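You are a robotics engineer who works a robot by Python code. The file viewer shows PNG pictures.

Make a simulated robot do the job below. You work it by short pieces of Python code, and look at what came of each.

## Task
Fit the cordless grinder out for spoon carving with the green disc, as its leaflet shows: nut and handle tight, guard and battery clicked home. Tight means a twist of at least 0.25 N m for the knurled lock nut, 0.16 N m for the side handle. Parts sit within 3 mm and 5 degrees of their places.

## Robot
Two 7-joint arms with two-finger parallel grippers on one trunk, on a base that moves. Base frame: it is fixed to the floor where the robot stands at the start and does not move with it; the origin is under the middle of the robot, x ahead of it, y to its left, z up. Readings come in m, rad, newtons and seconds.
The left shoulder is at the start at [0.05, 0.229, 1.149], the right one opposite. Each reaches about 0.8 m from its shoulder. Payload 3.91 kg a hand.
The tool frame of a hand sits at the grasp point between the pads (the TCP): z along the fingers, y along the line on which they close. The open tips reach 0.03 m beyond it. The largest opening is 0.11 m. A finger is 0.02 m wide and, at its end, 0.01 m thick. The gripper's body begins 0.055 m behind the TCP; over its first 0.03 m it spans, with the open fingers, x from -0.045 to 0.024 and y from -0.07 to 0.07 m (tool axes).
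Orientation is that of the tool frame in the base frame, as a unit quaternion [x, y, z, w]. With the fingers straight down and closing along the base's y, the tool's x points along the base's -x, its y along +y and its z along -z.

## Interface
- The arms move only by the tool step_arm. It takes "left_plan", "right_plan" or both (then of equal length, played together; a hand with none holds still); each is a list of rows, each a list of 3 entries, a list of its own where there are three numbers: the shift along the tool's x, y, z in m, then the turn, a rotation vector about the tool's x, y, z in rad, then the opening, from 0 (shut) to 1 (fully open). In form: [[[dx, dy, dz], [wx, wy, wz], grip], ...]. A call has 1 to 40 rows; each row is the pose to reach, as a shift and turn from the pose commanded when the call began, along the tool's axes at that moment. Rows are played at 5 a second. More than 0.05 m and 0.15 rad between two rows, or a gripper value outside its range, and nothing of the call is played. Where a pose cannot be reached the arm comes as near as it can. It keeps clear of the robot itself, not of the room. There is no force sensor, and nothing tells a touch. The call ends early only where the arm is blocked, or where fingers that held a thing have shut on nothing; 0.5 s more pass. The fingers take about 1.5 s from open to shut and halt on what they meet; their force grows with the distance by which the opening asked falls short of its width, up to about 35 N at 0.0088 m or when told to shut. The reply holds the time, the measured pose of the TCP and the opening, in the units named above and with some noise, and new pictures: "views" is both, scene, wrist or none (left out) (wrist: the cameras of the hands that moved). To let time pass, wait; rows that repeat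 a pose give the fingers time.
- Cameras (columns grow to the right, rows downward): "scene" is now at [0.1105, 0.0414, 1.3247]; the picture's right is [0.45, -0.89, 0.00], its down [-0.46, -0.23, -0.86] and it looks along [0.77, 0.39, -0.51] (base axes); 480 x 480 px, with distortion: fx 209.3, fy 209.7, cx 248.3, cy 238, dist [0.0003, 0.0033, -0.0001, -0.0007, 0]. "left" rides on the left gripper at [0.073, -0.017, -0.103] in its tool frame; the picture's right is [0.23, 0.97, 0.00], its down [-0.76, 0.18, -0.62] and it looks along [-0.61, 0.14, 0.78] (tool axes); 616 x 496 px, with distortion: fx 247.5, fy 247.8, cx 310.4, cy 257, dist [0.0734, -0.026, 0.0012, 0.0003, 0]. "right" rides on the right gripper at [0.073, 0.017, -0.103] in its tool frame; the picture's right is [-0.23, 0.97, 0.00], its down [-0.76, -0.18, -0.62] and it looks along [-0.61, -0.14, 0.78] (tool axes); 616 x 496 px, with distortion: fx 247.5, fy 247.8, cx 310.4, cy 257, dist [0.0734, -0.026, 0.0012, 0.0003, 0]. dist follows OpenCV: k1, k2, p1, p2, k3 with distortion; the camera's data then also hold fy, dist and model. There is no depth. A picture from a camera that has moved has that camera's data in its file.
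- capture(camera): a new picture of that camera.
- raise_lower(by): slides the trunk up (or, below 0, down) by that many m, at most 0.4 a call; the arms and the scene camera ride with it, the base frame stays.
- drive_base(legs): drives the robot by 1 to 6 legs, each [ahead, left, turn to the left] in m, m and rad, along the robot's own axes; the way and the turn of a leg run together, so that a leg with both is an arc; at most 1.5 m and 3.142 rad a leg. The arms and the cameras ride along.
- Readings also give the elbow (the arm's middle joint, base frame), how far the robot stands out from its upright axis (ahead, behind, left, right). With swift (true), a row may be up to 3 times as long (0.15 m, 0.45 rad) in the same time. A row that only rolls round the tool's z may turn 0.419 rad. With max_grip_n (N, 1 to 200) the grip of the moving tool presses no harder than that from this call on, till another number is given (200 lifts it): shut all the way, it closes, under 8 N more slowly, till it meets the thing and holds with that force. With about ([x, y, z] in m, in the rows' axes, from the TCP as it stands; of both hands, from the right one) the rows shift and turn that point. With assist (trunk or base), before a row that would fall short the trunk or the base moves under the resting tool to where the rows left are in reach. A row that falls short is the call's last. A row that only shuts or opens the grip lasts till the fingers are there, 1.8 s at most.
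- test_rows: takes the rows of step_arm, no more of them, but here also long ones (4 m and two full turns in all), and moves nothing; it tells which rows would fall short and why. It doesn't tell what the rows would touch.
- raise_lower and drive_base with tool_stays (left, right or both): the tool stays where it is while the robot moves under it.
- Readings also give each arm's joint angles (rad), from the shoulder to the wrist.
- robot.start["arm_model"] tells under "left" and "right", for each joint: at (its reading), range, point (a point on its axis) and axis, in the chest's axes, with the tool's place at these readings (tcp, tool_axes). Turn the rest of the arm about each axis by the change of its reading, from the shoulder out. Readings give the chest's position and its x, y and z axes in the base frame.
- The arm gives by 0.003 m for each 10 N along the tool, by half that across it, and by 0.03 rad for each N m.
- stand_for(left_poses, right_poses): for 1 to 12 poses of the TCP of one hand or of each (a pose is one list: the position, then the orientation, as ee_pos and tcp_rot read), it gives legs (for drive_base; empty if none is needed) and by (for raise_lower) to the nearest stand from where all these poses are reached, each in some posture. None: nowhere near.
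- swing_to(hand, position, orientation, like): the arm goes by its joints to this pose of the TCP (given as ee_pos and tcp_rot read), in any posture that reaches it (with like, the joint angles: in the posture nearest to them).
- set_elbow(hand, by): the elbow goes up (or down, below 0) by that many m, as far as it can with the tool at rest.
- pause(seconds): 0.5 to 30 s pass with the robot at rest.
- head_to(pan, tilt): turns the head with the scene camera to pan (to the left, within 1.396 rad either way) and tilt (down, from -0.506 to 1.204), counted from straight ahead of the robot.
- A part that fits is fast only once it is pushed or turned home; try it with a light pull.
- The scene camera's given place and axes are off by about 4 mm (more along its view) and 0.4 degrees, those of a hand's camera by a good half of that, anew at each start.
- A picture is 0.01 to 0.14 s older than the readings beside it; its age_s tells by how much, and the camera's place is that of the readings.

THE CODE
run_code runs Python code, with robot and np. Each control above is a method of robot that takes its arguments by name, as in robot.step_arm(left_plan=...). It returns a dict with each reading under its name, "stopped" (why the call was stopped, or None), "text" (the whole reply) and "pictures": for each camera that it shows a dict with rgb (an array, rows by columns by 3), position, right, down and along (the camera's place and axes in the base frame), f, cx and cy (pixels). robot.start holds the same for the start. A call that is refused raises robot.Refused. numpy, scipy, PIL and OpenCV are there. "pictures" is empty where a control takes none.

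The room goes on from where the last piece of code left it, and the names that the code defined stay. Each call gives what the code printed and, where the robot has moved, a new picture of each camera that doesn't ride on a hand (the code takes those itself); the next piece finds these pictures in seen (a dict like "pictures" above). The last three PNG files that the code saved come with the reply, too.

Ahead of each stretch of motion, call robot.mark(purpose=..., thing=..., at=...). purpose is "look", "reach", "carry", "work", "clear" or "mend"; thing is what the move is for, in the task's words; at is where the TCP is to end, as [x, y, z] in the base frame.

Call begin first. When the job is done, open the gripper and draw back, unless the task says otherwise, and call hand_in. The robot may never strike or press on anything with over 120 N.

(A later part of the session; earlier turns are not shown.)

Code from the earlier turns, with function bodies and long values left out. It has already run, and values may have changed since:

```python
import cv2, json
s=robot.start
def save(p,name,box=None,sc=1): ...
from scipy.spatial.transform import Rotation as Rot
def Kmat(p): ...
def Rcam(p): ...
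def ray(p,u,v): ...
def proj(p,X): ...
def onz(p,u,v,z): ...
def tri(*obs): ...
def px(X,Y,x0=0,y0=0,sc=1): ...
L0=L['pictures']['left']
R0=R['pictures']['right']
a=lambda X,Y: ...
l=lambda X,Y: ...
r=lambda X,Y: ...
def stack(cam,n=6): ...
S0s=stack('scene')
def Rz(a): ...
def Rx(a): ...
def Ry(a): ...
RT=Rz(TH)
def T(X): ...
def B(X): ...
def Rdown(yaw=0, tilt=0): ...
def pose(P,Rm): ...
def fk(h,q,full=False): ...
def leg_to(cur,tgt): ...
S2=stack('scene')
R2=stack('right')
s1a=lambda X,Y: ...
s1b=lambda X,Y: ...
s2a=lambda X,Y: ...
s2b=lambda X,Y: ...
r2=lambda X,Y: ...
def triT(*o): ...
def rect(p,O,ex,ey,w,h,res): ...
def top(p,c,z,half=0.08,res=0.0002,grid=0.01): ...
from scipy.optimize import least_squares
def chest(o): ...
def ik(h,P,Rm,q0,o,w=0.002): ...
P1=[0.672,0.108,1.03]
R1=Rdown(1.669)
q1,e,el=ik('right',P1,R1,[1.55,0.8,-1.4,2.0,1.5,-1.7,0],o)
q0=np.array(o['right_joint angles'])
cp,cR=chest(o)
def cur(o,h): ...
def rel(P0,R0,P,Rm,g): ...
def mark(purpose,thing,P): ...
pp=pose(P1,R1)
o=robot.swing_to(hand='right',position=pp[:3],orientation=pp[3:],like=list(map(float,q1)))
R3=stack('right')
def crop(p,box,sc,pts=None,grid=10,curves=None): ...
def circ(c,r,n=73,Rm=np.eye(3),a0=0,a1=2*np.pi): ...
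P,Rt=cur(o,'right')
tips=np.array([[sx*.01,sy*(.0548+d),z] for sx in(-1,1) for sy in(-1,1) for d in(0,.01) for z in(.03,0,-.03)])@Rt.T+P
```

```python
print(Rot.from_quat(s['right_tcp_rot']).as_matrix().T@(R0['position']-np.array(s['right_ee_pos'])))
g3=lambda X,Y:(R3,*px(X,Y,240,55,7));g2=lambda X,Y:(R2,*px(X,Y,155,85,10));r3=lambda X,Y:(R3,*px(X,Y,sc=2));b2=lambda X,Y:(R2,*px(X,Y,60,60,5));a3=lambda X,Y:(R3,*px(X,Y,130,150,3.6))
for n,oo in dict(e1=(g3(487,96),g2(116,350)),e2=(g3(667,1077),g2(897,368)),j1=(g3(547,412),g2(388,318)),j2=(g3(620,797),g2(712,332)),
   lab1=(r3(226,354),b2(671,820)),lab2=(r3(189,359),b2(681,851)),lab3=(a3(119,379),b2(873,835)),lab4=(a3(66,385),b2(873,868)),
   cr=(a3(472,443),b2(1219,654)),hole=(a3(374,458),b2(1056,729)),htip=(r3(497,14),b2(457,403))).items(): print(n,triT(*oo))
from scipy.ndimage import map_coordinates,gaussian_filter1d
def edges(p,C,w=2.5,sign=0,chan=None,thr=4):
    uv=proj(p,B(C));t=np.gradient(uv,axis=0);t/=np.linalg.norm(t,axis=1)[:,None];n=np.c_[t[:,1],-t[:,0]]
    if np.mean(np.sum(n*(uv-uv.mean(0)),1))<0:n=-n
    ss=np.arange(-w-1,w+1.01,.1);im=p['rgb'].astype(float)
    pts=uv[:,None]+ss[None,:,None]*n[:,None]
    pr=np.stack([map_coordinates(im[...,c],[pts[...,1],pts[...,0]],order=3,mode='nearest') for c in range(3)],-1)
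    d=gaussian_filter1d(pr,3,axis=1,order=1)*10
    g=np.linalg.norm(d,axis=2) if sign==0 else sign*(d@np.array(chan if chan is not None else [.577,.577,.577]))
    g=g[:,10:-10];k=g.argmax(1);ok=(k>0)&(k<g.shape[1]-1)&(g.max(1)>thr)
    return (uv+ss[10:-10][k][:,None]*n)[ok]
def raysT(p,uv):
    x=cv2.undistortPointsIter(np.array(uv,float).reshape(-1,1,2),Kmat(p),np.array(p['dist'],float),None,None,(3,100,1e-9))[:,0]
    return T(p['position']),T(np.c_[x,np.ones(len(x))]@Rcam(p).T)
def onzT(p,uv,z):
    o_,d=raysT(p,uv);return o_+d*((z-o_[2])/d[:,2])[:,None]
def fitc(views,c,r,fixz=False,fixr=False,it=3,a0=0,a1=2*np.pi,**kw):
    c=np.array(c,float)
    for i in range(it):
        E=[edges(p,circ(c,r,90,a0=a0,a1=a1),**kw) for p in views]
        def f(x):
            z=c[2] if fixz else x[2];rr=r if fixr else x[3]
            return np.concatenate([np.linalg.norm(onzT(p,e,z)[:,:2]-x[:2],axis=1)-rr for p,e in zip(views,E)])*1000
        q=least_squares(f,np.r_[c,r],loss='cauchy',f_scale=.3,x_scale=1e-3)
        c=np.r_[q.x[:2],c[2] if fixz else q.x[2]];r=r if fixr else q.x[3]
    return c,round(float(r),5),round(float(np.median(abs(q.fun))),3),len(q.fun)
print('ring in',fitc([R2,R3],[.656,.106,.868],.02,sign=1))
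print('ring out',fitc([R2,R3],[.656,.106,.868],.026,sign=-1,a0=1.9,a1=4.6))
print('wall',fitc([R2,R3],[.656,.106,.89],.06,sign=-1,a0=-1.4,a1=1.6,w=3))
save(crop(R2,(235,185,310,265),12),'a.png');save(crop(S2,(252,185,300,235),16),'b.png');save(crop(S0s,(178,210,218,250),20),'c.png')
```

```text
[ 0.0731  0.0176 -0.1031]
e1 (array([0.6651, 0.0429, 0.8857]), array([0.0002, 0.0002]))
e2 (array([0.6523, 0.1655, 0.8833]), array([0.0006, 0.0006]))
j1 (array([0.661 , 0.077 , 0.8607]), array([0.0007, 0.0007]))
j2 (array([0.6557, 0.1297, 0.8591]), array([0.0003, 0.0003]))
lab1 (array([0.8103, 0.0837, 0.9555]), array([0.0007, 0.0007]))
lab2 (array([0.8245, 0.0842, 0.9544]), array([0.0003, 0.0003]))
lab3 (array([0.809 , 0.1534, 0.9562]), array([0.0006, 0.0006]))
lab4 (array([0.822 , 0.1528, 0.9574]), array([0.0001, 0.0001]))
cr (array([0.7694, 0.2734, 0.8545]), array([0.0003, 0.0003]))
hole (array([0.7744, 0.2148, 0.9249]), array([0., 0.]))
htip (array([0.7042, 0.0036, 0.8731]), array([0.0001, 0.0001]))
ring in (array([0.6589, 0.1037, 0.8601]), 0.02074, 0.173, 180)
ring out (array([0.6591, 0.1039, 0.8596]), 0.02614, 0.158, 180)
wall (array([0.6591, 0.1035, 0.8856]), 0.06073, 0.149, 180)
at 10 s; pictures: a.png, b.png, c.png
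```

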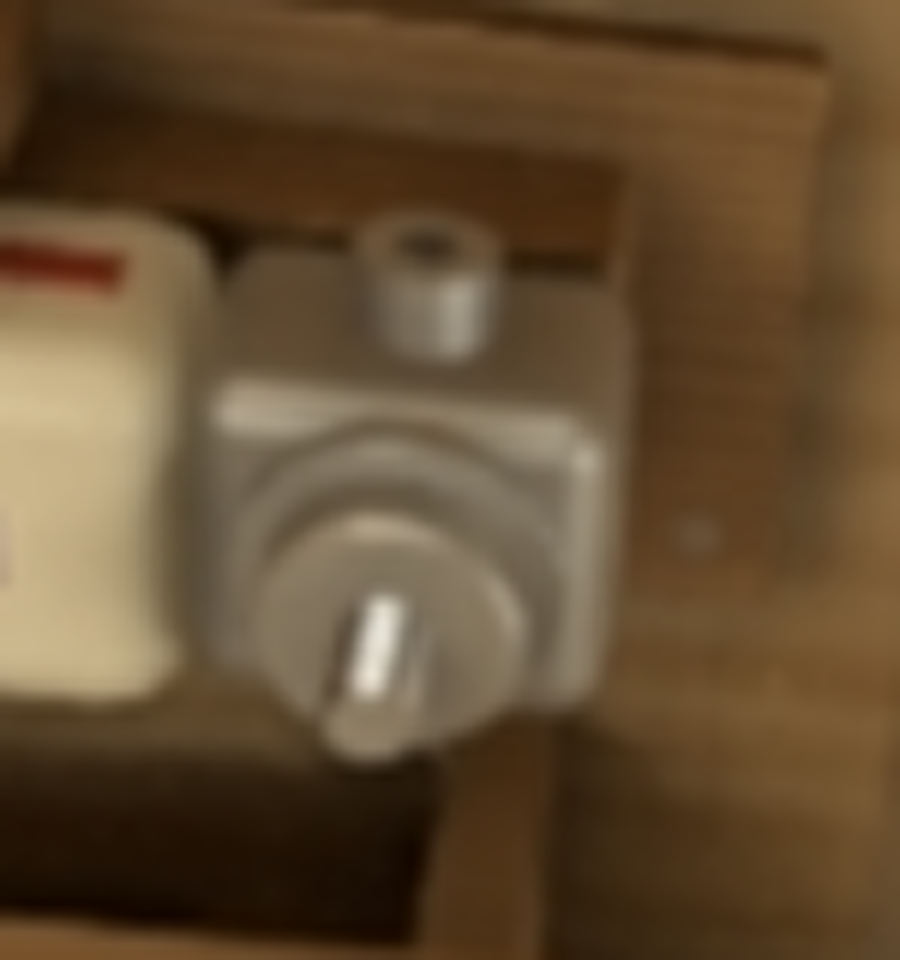

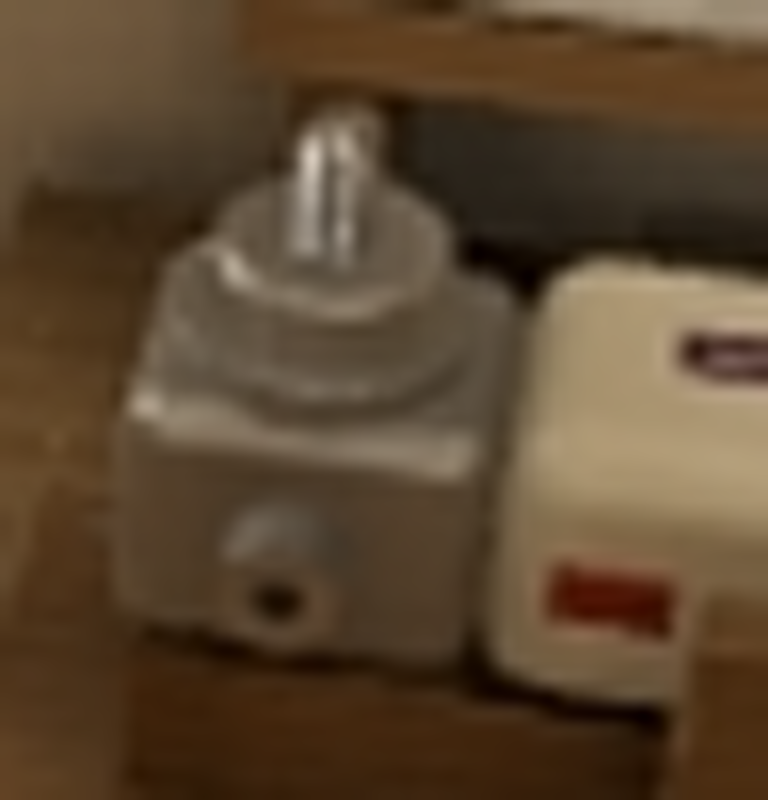

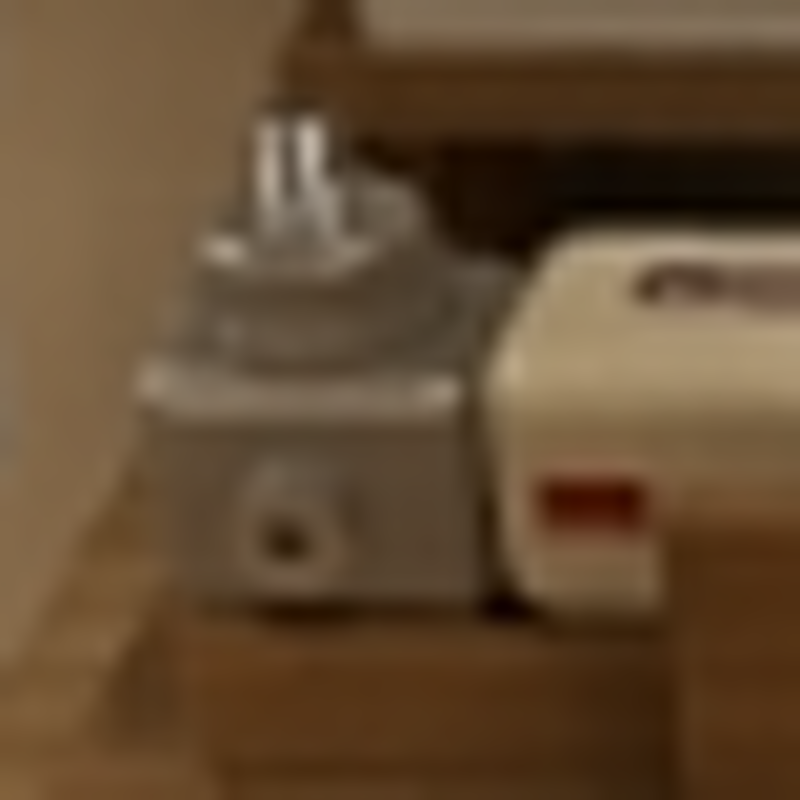

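```python
Rq=Rot.from_quat([-0.383,0.924,0,0]).as_matrix()
print(Rq.T@(R2['position']-np.array([0.4535,0.5119,1.24])));print(Rq.T@Rcam(R2))
print(Rot.from_quat(s['right_tcp_rot']).as_matrix().T@Rcam(R0))
for i in range(3):
    c=robot.capture(camera='right');print(c.keys(),c['pictures']['right']['position'],c['pictures']['right']['along'],c['pictures']['right']['age_s'])
print(R3['position'])
cp,cR=chest(o);P_,R_=fk('right',o['right_joint angles']);print(cR@P_+cp,o['right_ee_pos'])
cp,cR=chest(s);P_,R_=fk('right',s['right_joint angles']);print(cR@P_+cp,s['right_ee_pos'])
print(S2['position'],robot.capture(camera='scene')['pictures']['scene']['position'])
Ln=robot.capture(camera='left')['pictures']['left']
print(Rot.from_quat(o['left_tcp_rot']).as_matrix().T@(Ln['position']-np.array(o['left_ee_pos'])))
```

```text
[ 0.0715  0.0169 -0.1033]
[[-0.2255 -0.7612 -0.6081]
 [ 0.9742 -0.1773 -0.1393]
 [-0.0018 -0.6238  0.7816]]
[[-0.2269 -0.7614 -0.6073]
 [ 0.9739 -0.1779 -0.1408]
 [-0.0008 -0.6234  0.7819]]
dict_keys(['stopped', 'text', 'taken', 'pictures']) [0.5844 0.3127 1.1314] [-0.1874  0.5953 -0.7813] 0.027
dict_keys(['stopped', 'text', 'taken', 'pictures']) [0.5844 0.3127 1.1314] [-0.1874  0.5953 -0.7813] 0.027
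dict_keys(['stopped', 'text', 'taken', 'pictures']) [0.5844 0.3127 1.1314] [-0.1874  0.5953 -0.7813] 0.027
[0.5844 0.3127 1.1314]
[0.562  0.384  1.0298] [0.5615, 0.3831, 1.0308]
[ 0.4164 -0.0195  1.2416] [0.4166, -0.0196, 1.2403]
[0.2314 0.3032 1.3034] [0.2315 0.3033 1.305 ]
[ 0.0747 -0.0155 -0.1011]
at 10 s; pictures: none, as the robot has not moved
```

```python
from scipy.spatial.transform import Slerp
CMD={'right':[np.array(P1),R1,1.0],'left':[*cur(o,'left'),1.0]}
MOUNT={'right':np.array([.073,.017,-.103]),'left':np.array([.073,-.017,-.103])}
MROT={'right':np.diag([-1.,1,-1]).T@Rcam(R0),'left':np.diag([-1.,1,-1]).T@Rcam(L0)}
def toolcam(p,h):
    Rt=RT.T@Rcam(p.get('raw',p))@MROT[h].T;return T(p.get('raw',p)['position'])-Rt@MOUNT[h],Rt
def path(h,wps,n=None,smooth=0.7):
    # wps: (P,R,grip,step m per row[,rad per row]); gives poses per row, corners rounded, eased ends
    P0,R0_,g0=CMD[h];Ps=[P0];Rs=[R0_];gs=[g0];ts=[0]
    for w in wps:
        P=Ps[-1] if w[0] is None else np.array(w[0],float);Rm=Rs[-1] if w[1] is None else w[1];g=gs[-1] if w[2] is None else w[2]
        d=max(np.linalg.norm(P-Ps[-1])/w[3],Rot.from_matrix(Rs[-1].T@Rm).magnitude()/(w[4] if len(w)>4 else .135),1e-3)
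        Ps.append(P);Rs.append(Rm);gs.append(g);ts.append(ts[-1]+d)
    ts=np.array(ts);Ps=np.array(Ps);sl=Slerp(ts,Rot.from_matrix(Rs));tot=ts[-1]+2*smooth
    N=n or int(np.ceil(tot));out=[]
    for k in range(1,N+1):
        tt=np.clip(-smooth+tot*k/N+np.linspace(-smooth,smooth,9),0,ts[-1])
        out.append((np.array([np.interp(tt,ts,Ps[:,i]).mean() for i in range(3)]),sl(tt).mean().as_matrix(),float(np.clip(np.interp(tt,ts,gs).mean(),0,1))))
    return out
def rows(h,ps): return [rel(CMD[h][0],CMD[h][1],*x) for x in ps]
LOG=[]
def report(h):
    p=robot.capture(camera=h)['pictures'][h];Pc,Rc=toolcam(p,h);Pm,Rm=cur(o,h)
    print(h,'cmd',CMD[h][0],'read-cmd mm',(Pm-CMD[h][0])*1e3,'cam-cmd mm',(Pc-CMD[h][0])*1e3,'rot err',Rot.from_matrix(Rm@CMD[h][1].T).as_rotvec(),Rot.from_matrix(Rc@CMD[h][1].T).as_rotvec(),'open',o[h+'_opening'],'q',o[h+'_joint angles'],'chest z',o['chest position'][2])
    LOG.append((h,CMD[h][0].copy(),CMD[h][1].copy(),Pm,Rm,Pc,Rc))
def play(pl,**kw):
    global o
    o=robot.step_arm(**{h+'_plan':rows(h,ps) for h,ps in pl.items()},views='none',**kw)
    extra=[x for x in o['text'].split('\n') if x.split(':')[0] not in s]
    if o['stopped'] or extra: print('!!',o['stopped'],extra)
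    for h,ps in pl.items():
        CMD[h]=list(ps[-1]);report(h)
    return o
def go(h,wps,smooth=0.7,**kw): return play({h:path(h,wps,smooth=smooth)},**kw)
def test(h,wps): print(robot.test_rows(**{h+'_plan':[rel(CMD[h][0],CMD[h][1],w[0],w[1],1) for w in wps]})['text'])
def grip(h,g,**kw): return play({h:[(CMD[h][0],CMD[h][1],g)]},**kw)
def snap(h,n=5):
    p=stack(h,n);p['o']=o;p['h']=h;return p
Pg=np.array([0.6762,0.1055,0.935]);Rg=Rdown(1.675)
test('right',[(Pg,Rg),(Pg-[0,0,.055],Rg),(Pg+[0,0,.12],Rg),([.815,.197,1.06],Rdown(0)),([.815,.197,.99],Rdown(0))])
go('right',[(Pg,Rg,1,.03)])
R4=snap('right');save(R4,'r.png',sc=2)
```

```text
every row is in reach
!! None ["right joints allow a turn about the tool's z of: [3.142, -2.793]"]
right cmd [0.6762 0.1055 0.935 ] read-cmd mm [-0.7895 -0.3706  0.3   ] cam-cmd mm [-0.5349  0.2781 -0.4284] rot err [0.     0.     0.0044] [ 0.0009 -0.0005  0.0028] open 0.1097 q [1.386, 0.876, -1.433, 2.025, 1.463, -1.618, -0.195] chest z 1.1495
at 11 s; pictures: scene, r.png
```

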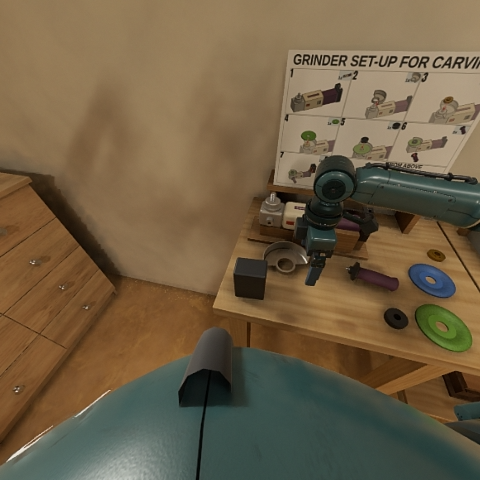

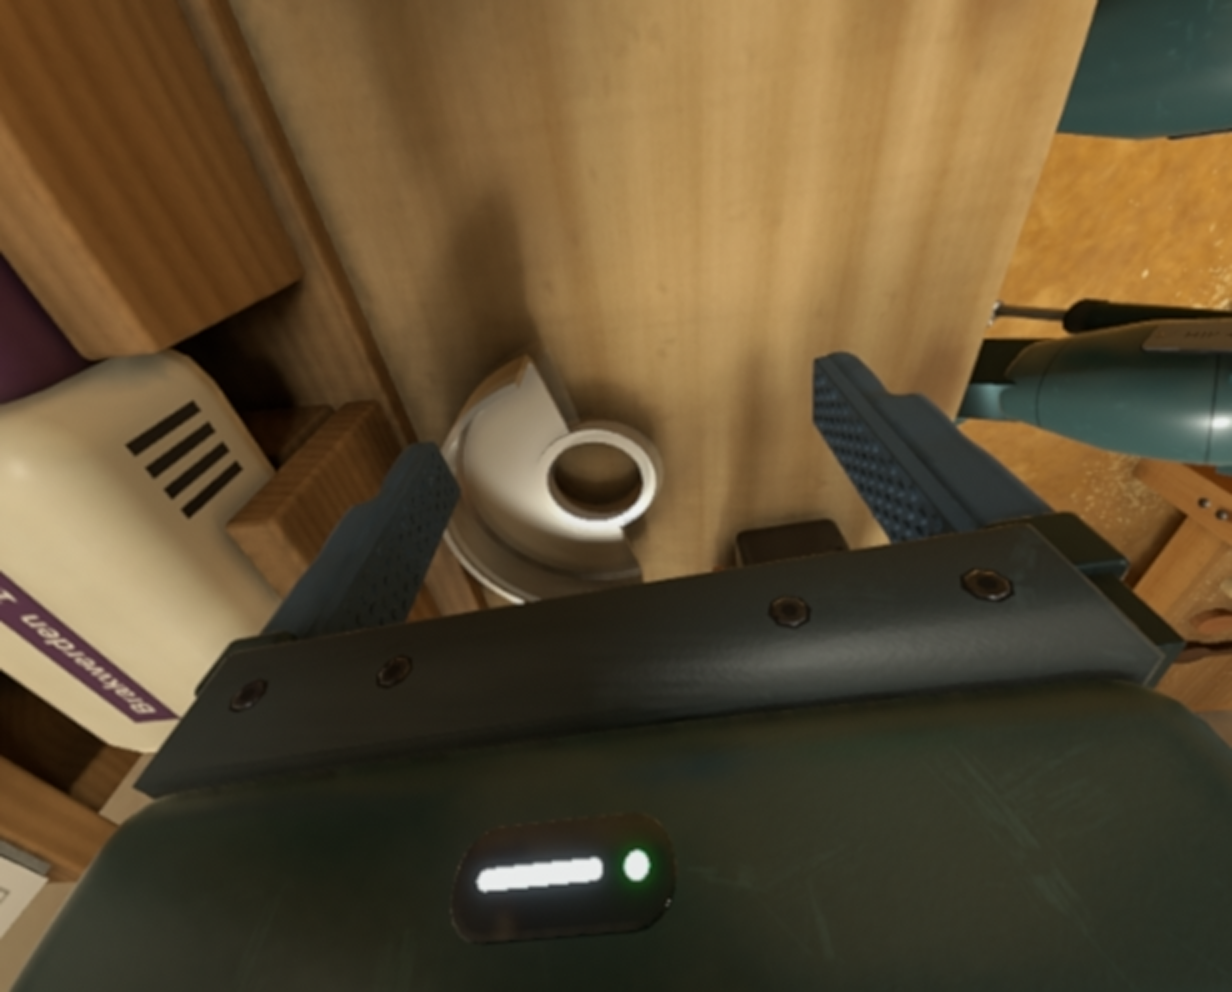

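```python
ps=[robot.capture(camera='right')['pictures']['right'] for i in range(4)]
print([np.abs(cv2.GaussianBlur(ps[i]['rgb'],(5,5),0).astype(float)-cv2.GaussianBlur(ps[0]['rgb'],(5,5),0)).max() for i in range(4)])
R4=snap('right');save(R4,'r.png',sc=2)
S3=stack('scene');save(S3,'b.png',(200,160,480,360),5)
report('right')
```

```text
[np.float64(0.0), np.float64(12.0), np.float64(4.0), np.float64(9.0)]
right cmd [0.6762 0.1055 0.935 ] read-cmd mm [-0.7895 -0.3706  0.3   ] cam-cmd mm [-0.5249  0.2734 -0.331 ] rot err [0.     0.     0.0044] [ 0.0009 -0.0005  0.0027] open 0.1097 q [1.386, 0.876, -1.433, 2.025, 1.463, -1.618, -0.195] chest z 1.1495
at 11 s; pictures: r.png, b.png
```

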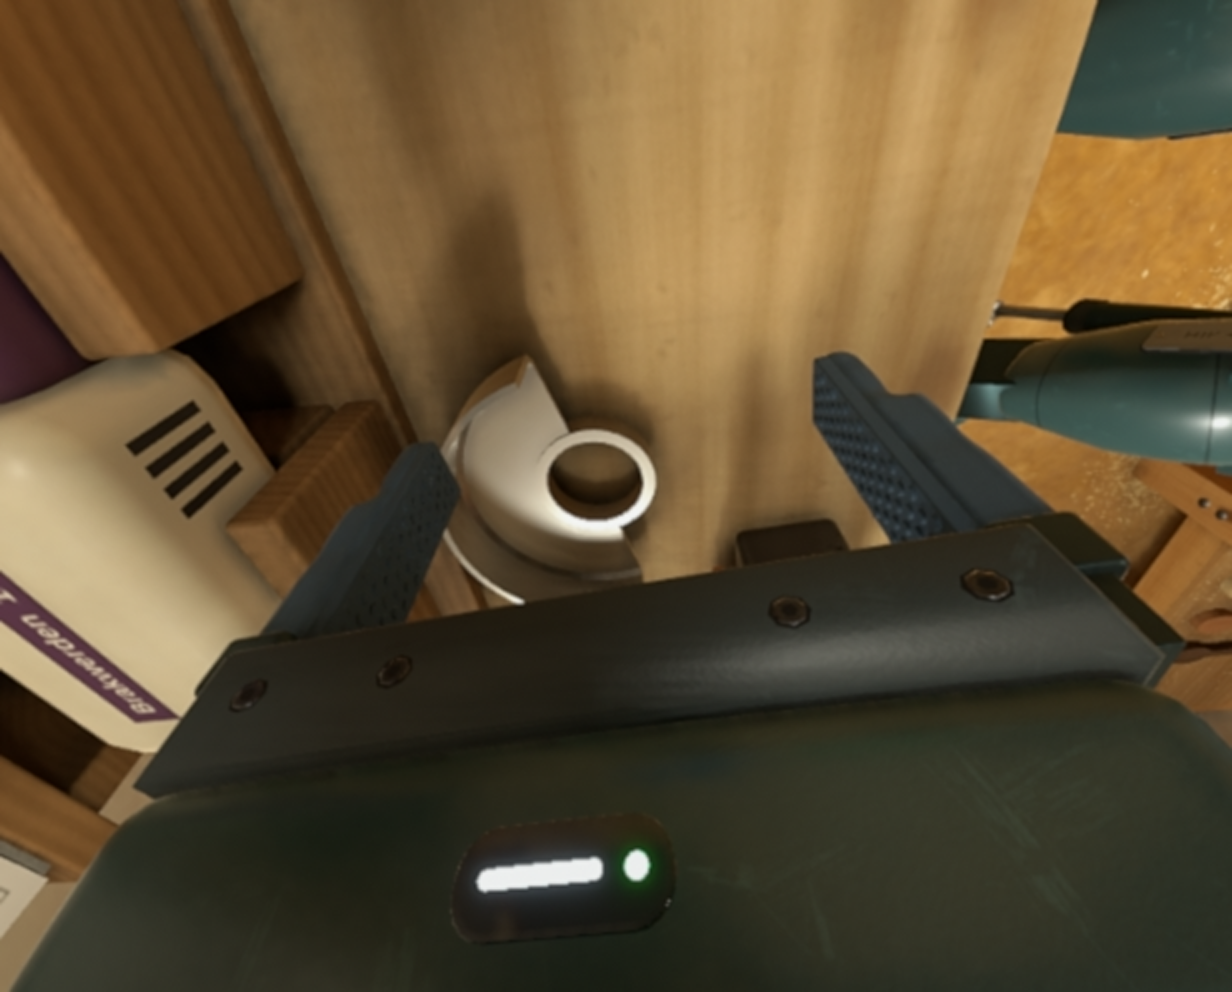

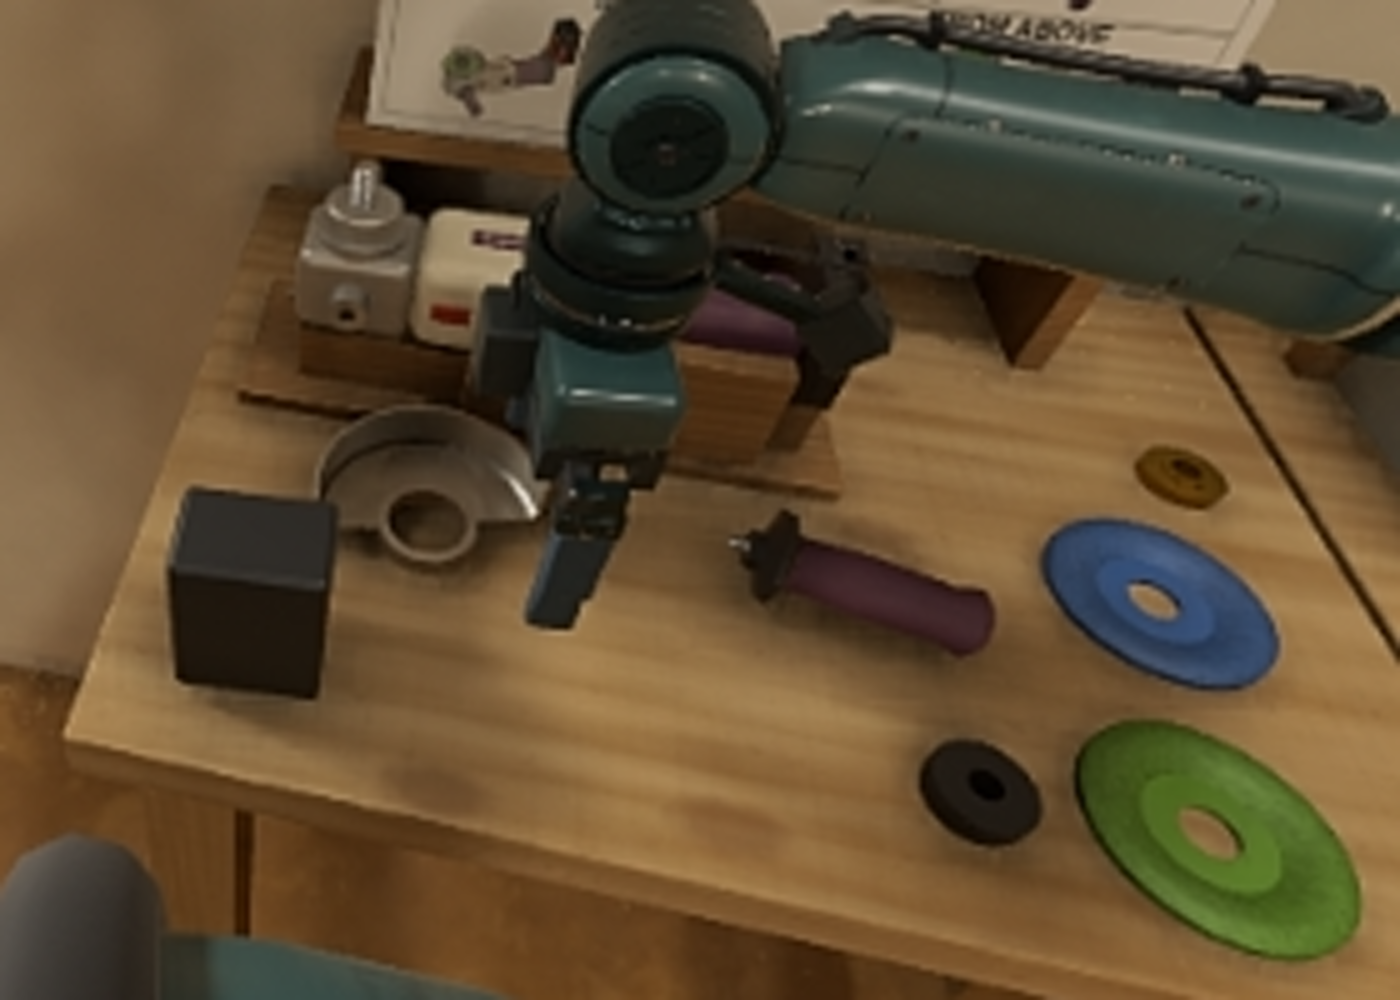

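```python
r4=lambda X,Y:(R4,*px(X,Y,sc=2))
c0=T(onz(*r4(597,481),.860));print(c0)
for z in(.856,.86,.864):
    c0=T(onz(*r4(597,481),z));print(fitc([R4],c0,.0207,fixz=True,sign=1),fitc([R4],c0,.026,fixz=True,sign=-1,a0=2.2,a1=4.8))
print('lab3',triT(a3(119,379),b2(873,835),r4(180,716)),triT(a3(119,379),r4(180,716)))
print('lab4',triT(a3(66,385),b2(873,868),r4(134,723)),triT(a3(66,385),r4(134,723)))
# table plane by texture match
def ncc_shift(A,Bm):
    f=lambda x:(lambda g:(cv2.GaussianBlur(g,(0,0),1.5)/cv2.GaussianBlur(g,(0,0),12)-1))(x.astype(np.float32).mean(2)+1)
    A=f(A);Bm=f(Bm);m=16;res=cv2.matchTemplate(A,Bm[m:-m,m:-m],cv2.TM_CCOEFF_NORMED);k=np.unravel_index(res.argmax(),res.shape);return np.array(k)-m,round(float(res.max()),3),round(float(res[m,m]),3)
for z in np.arange(.838,.863,.004):
    print(round(z,3),ncc_shift(rect(R3,[.625,.17,z],[0,-1,0],[-1,0,0],.16,.075,.0005),rect(R4,[.625,.17,z],[0,-1,0],[-1,0,0],.16,.075,.0005)))
save(np.hstack([top(R4,[0.70,0.16],0.860,res=0.00022),top(S3,[0.70,0.16],0.868,res=0.00022)]),'a.png')
save(np.hstack([top(R3,[0.66,0.12],0.848,half=.14,res=0.0004,grid=.02),top(R4,[0.66,0.12],0.848,half=.14,res=0.0004,grid=.02)]),'b.png')
```

```text
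[0.6919 0.1523 0.86  ]
(array([0.6937, 0.156 , 0.856 ]), 0.02126, 0.083, 90) (array([0.6939, 0.1563, 0.856 ]), 0.02723, 0.089, 90)
(array([0.6931, 0.1533, 0.86  ]), 0.02079, 0.08, 90) (array([0.6933, 0.1535, 0.86  ]), 0.02663, 0.085, 90)
(array([0.6925, 0.1505, 0.864 ]), 0.02032, 0.076, 90) (array([0.6927, 0.1508, 0.864 ]), 0.02603, 0.085, 90)
lab3 (array([0.809 , 0.1532, 0.9568]), array([0.0003, 0.001 , 0.0007])) (array([0.8087, 0.1525, 0.9576]), array([0.0002, 0.0002]))
lab4 (array([0.8218, 0.1527, 0.958 ]), array([0.0003, 0.0004, 0.0005])) (array([0.8206, 0.1516, 0.9592]), array([0.0001, 0.0001]))
0.838 (array([-6, 15]), 0.733, -0.146)
0.842 (array([-4, 15]), 0.758, -0.184)
0.846 (array([-3, 15]), 0.78, -0.217)
0.85 (array([-3, 15]), 0.8, -0.251)
0.854 (array([-2, 15]), 0.816, -0.28)
0.858 (array([-1, 15]), 0.826, -0.308)
0.862 (array([ 4, 14]), 0.832, -0.341)
at 11 s; pictures: a.png, b.png
```

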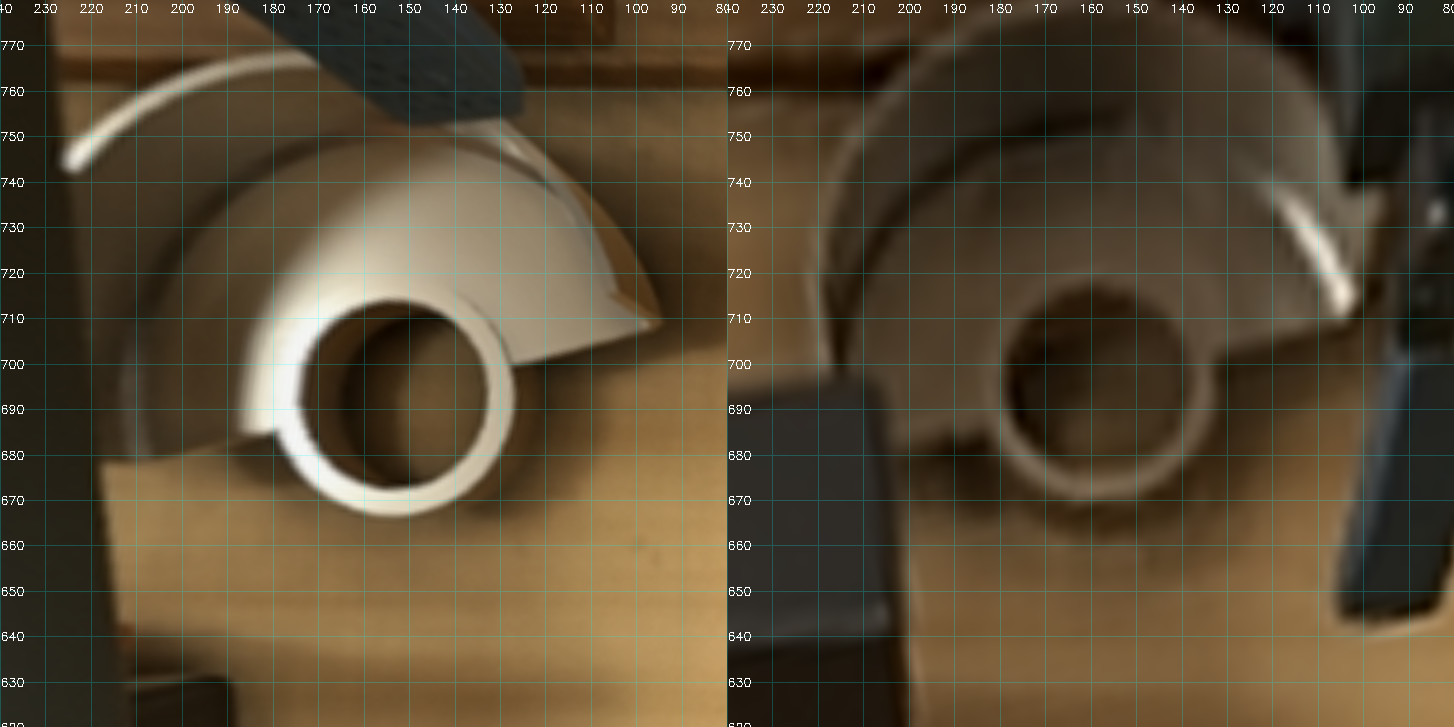

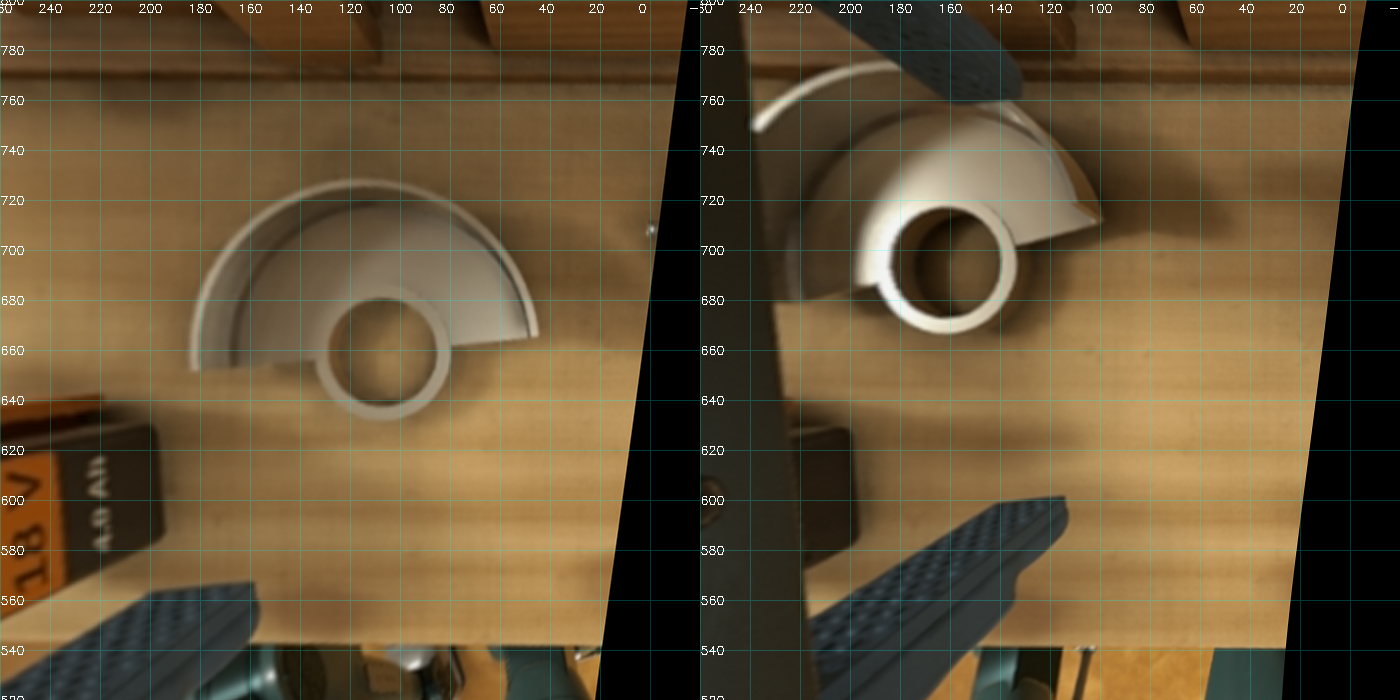

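```python
print('vent',triT(r3(337,292),r4(192,401)),triT(r3(344,364),r4(189,517)))
print('cheek',triT(a3(185,135),r4(226,527)),triT(a3(320,34),r4(378,403)))
ph=0.27;d=np.array([np.cos(ph),np.sin(ph),0]);Pg=np.array([.693,.152,.932])+d*(0.0173-0.003);Rg=Rdown(ph+np.pi/2)
mark('reach','guard',[Pg[0],Pg[1],.885])
go('right',[(Pg,Rg,0.098/.11,.02)])
R5=snap('right');save(R5,'r.png',sc=2)
print('ring in',fitc([R4,R5],[.693,.152,.862],.0206,sign=1))
for z in(.858,.862,.866): print(fitc([R5],[.693,.152,z],.0206,fixz=True,sign=1))
save(np.hstack([top(R5,[0.70,0.16],0.862,res=0.00022),top(R5,[0.70,0.16],0.887,res=0.00022)]),'a.png')
```

```text
vent (array([0.7832, 0.0767, 0.9162]), array([0.0004, 0.0004])) (array([0.7805, 0.0966, 0.94  ]), array([0.0002, 0.0002]))
cheek (array([0.7772, 0.1027, 0.937 ]), array([0.0002, 0.0002])) (array([0.769 , 0.1055, 0.8615]), array([0.0004, 0.0004]))
!! None ["right joints allow a turn about the tool's z of: [3.316, -2.618]"]
right cmd [0.7068 0.1558 0.932 ] read-cmd mm [-1.2167  2.0986 -0.8   ] cam-cmd mm [ 0.7385  0.8196 -2.1091] rot err [-0.0031 -0.0026  0.0051] [-0.0027 -0.0024  0.0005] open 0.099 q [1.398, 0.691, -1.442, 1.808, 1.443, -1.621, -0.393] chest z 1.1495
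ring in (array([0.6936, 0.1546, 0.8578]), 0.02105, 0.258, 180)
(array([0.6942, 0.154 , 0.858 ]), 0.0211, 0.06, 90)
(array([0.6946, 0.1524, 0.862 ]), 0.02062, 0.063, 90)
(array([0.695 , 0.1507, 0.866 ]), 0.02013, 0.063, 90)
at 13 s; pictures: scene, r.png, a.png
```

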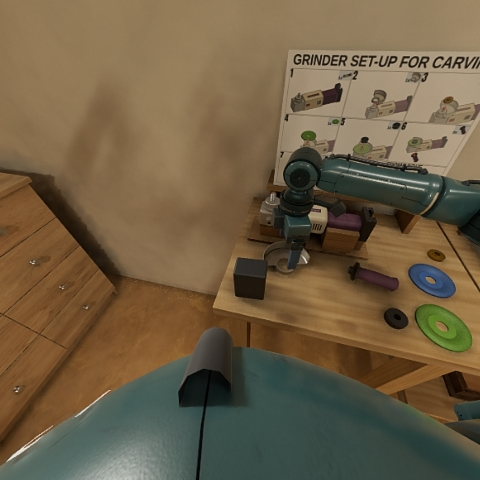

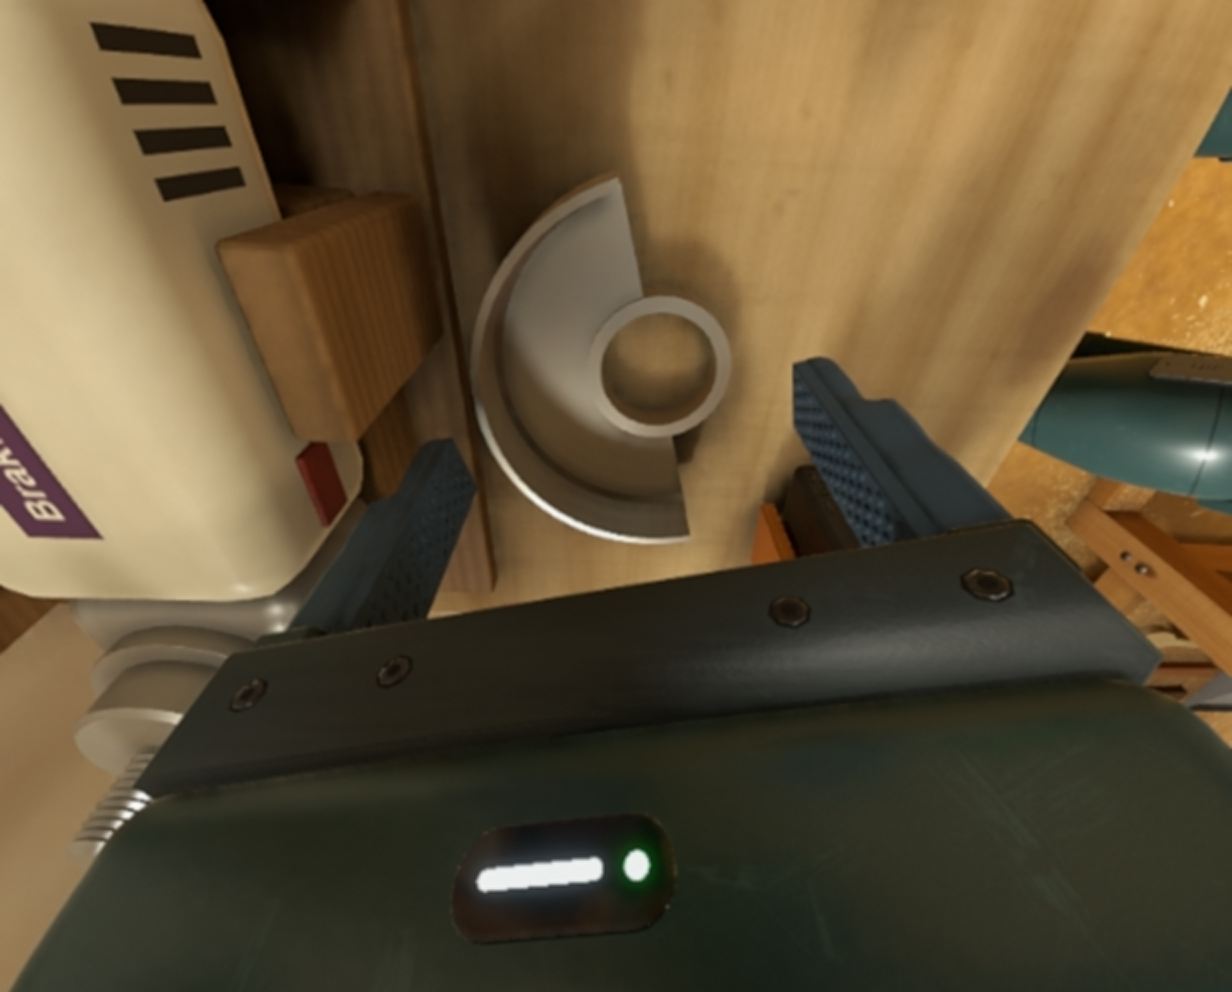

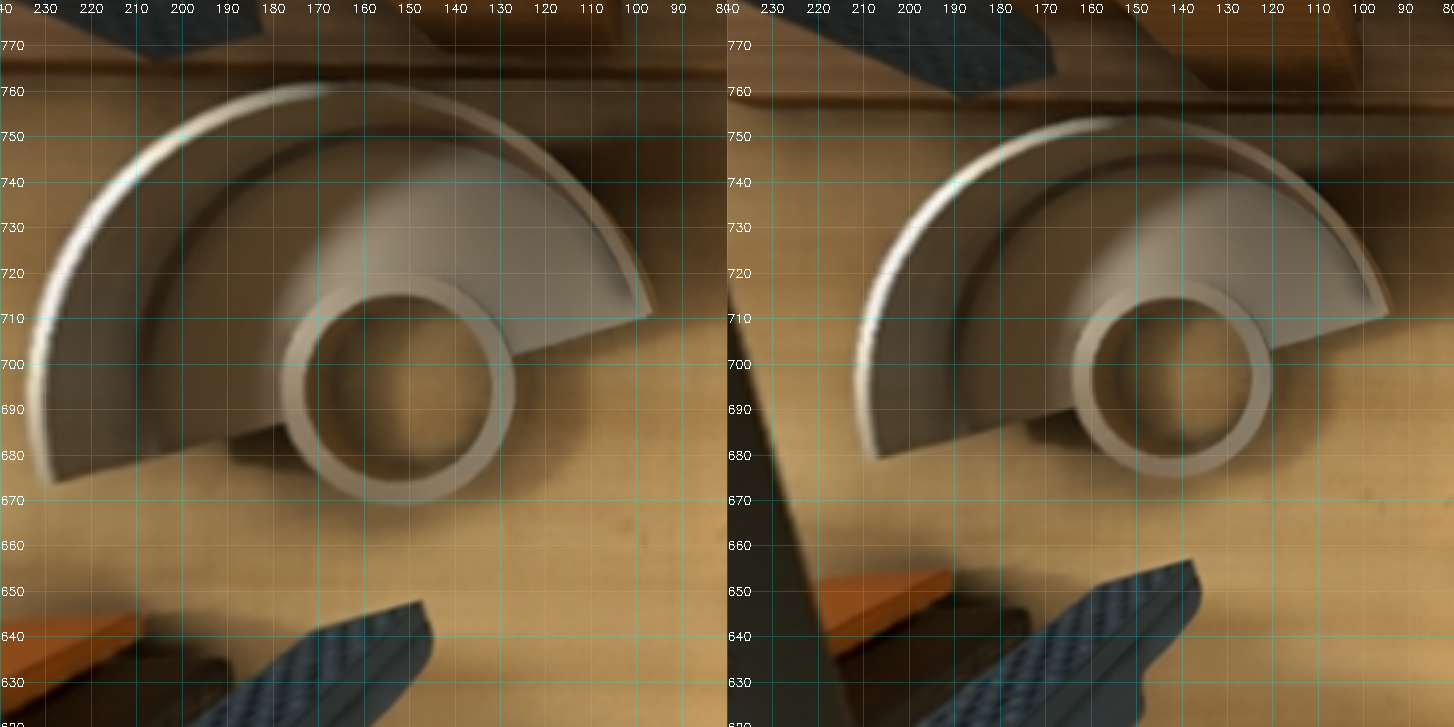

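```python
Pg=np.array([.6936,.1518,.885])+d*(0.0173-0.003)
go('right',[(Pg,Rg,None,.015)])
R6=snap('right')
c6=fitc([R6],[.694,.152,.863],.0206,fixr=True,sign=1,w=5);print(c6)
save(R6,'r.png',sc=2)
if np.linalg.norm(c6[0][:2]-[.694,.152])<.003 and c6[2]<.3:
    play({'right':[(Pg+d*.0015,Rg,0.8),(Pg+d*.0025,Rg,0.7),(Pg+d*.0025,Rg,0.0)]})
    R7=snap('right');save(R7,'a.png',sc=2)
```

```text
!! None ["right joints allow a turn about the tool's z of: [3.491, -2.618]"]
right cmd [0.7074 0.1556 0.885 ] read-cmd mm [-0.38    0.1854  6.4   ] cam-cmd mm [-0.8647  0.6289  5.0402] rot err [-0.0002 -0.0184  0.0006] [ 0.0011 -0.0187 -0.001 ] open 0.0985 q [1.323, 0.688, -1.477, 1.794, 1.354, -1.546, -0.396] chest z 1.1495
(array([0.6934, 0.152 , 0.8624]), 0.0206, 0.055, 90)
!! None ["right joints allow a turn about the tool's z of: [3.491, -2.618]"]
right cmd [0.7098 0.1563 0.885 ] read-cmd mm [1.8522 1.865  5.8   ] cam-cmd mm [3.4136 2.3662 4.2459] rot err [ 0.0016 -0.0143 -0.0021] [ 0.001  -0.0145 -0.0042] open 0.0862 q [1.326, 0.682, -1.473, 1.773, 1.361, -1.548, -0.408] chest z 1.1502
at 15 s; pictures: scene, r.png, a.png
```

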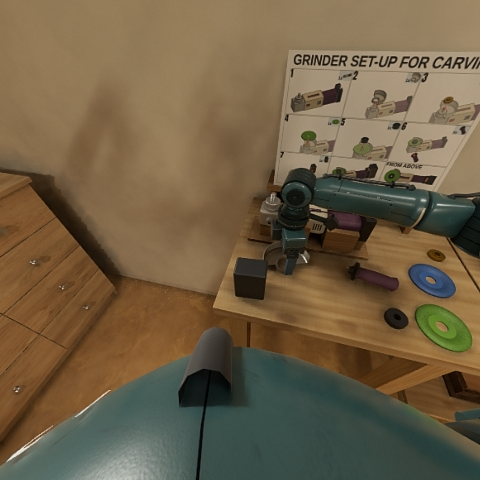

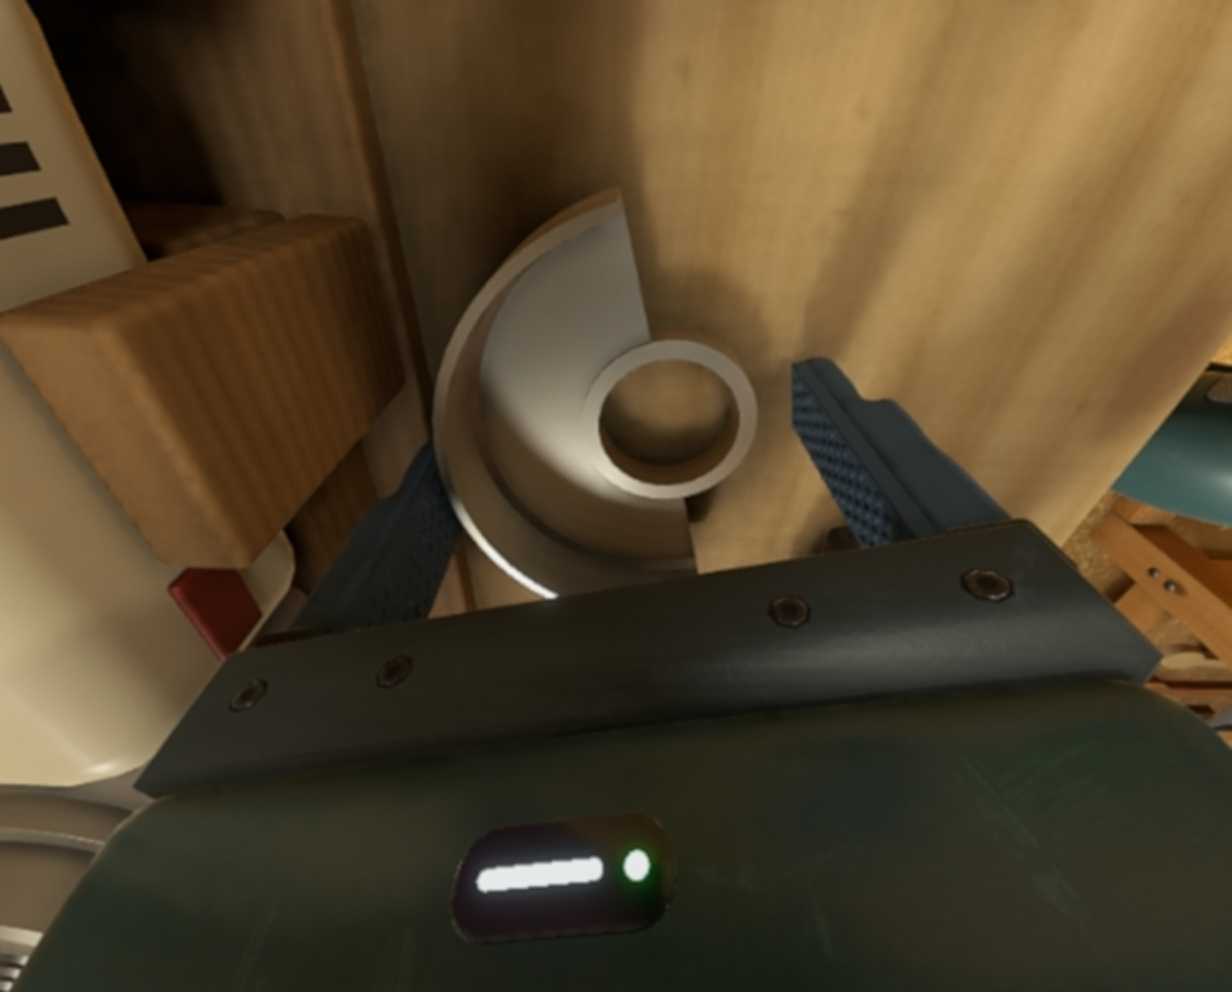

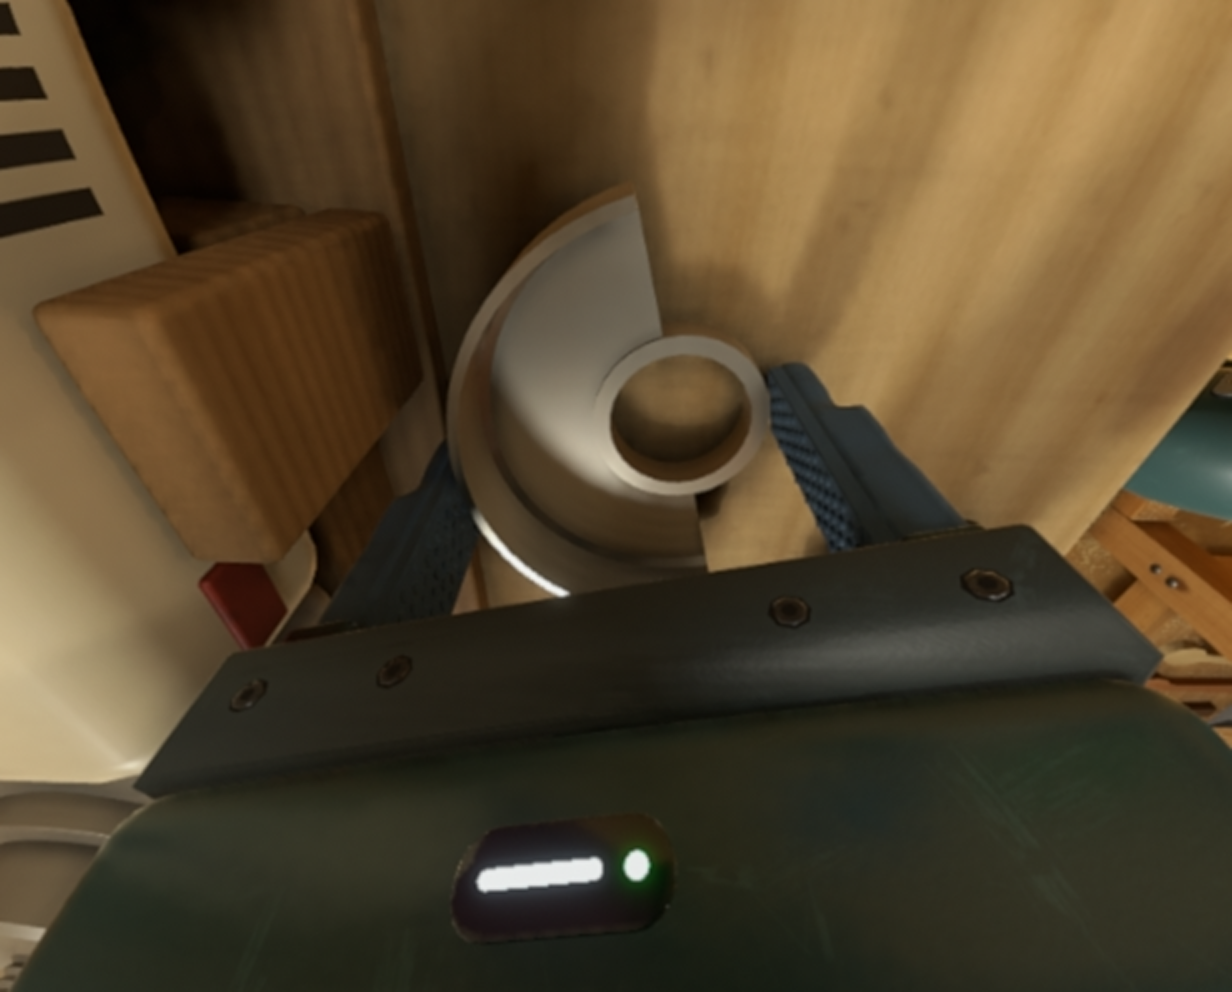

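```python
def intool(p,h):
    # the picture re-posed so that 'table' coordinates are those of a hand at the origin with Rdown(0)
    q=dict(p);Rm=RT@Rdown(0);q['position']=Rm@MOUNT[h];M=Rm@MROT[h];q['right'],q['down'],q['along']=M.T;return q
q7=intool(R7,'right')
print(fitc([q7],[0,.017,-.027],.0206,fixr=True,sign=1,w=5))
print(fitc([q7],[0,.017,-.003],.0605,fixr=True,sign=-1,w=3,a0=-2.2,a1=-.6))
def tipsT(op): 
    return [np.array([[.01,sy*op/2,-.03],[-.01,sy*op/2,-.03],[-.01,sy*(op/2+.01),-.03],[.01,sy*(op/2+.01),-.03],[.01,sy*op/2,-.03]]) for sy in(-1,1)]
save(crop(q7,(200,140,430,300),6,curves=tipsT(.0862)),'a.png')
S4=stack('scene');save(S4,'b.png',(240,190,340,290),10)
```

```text
(array([-0.0008,  0.0178, -0.0277]), 0.0206, 0.056, 90)
(array([-0.0014,  0.0186, -0.0028]), 0.0605, 0.061, 69)
at 15 s; pictures: a.png, b.png
```

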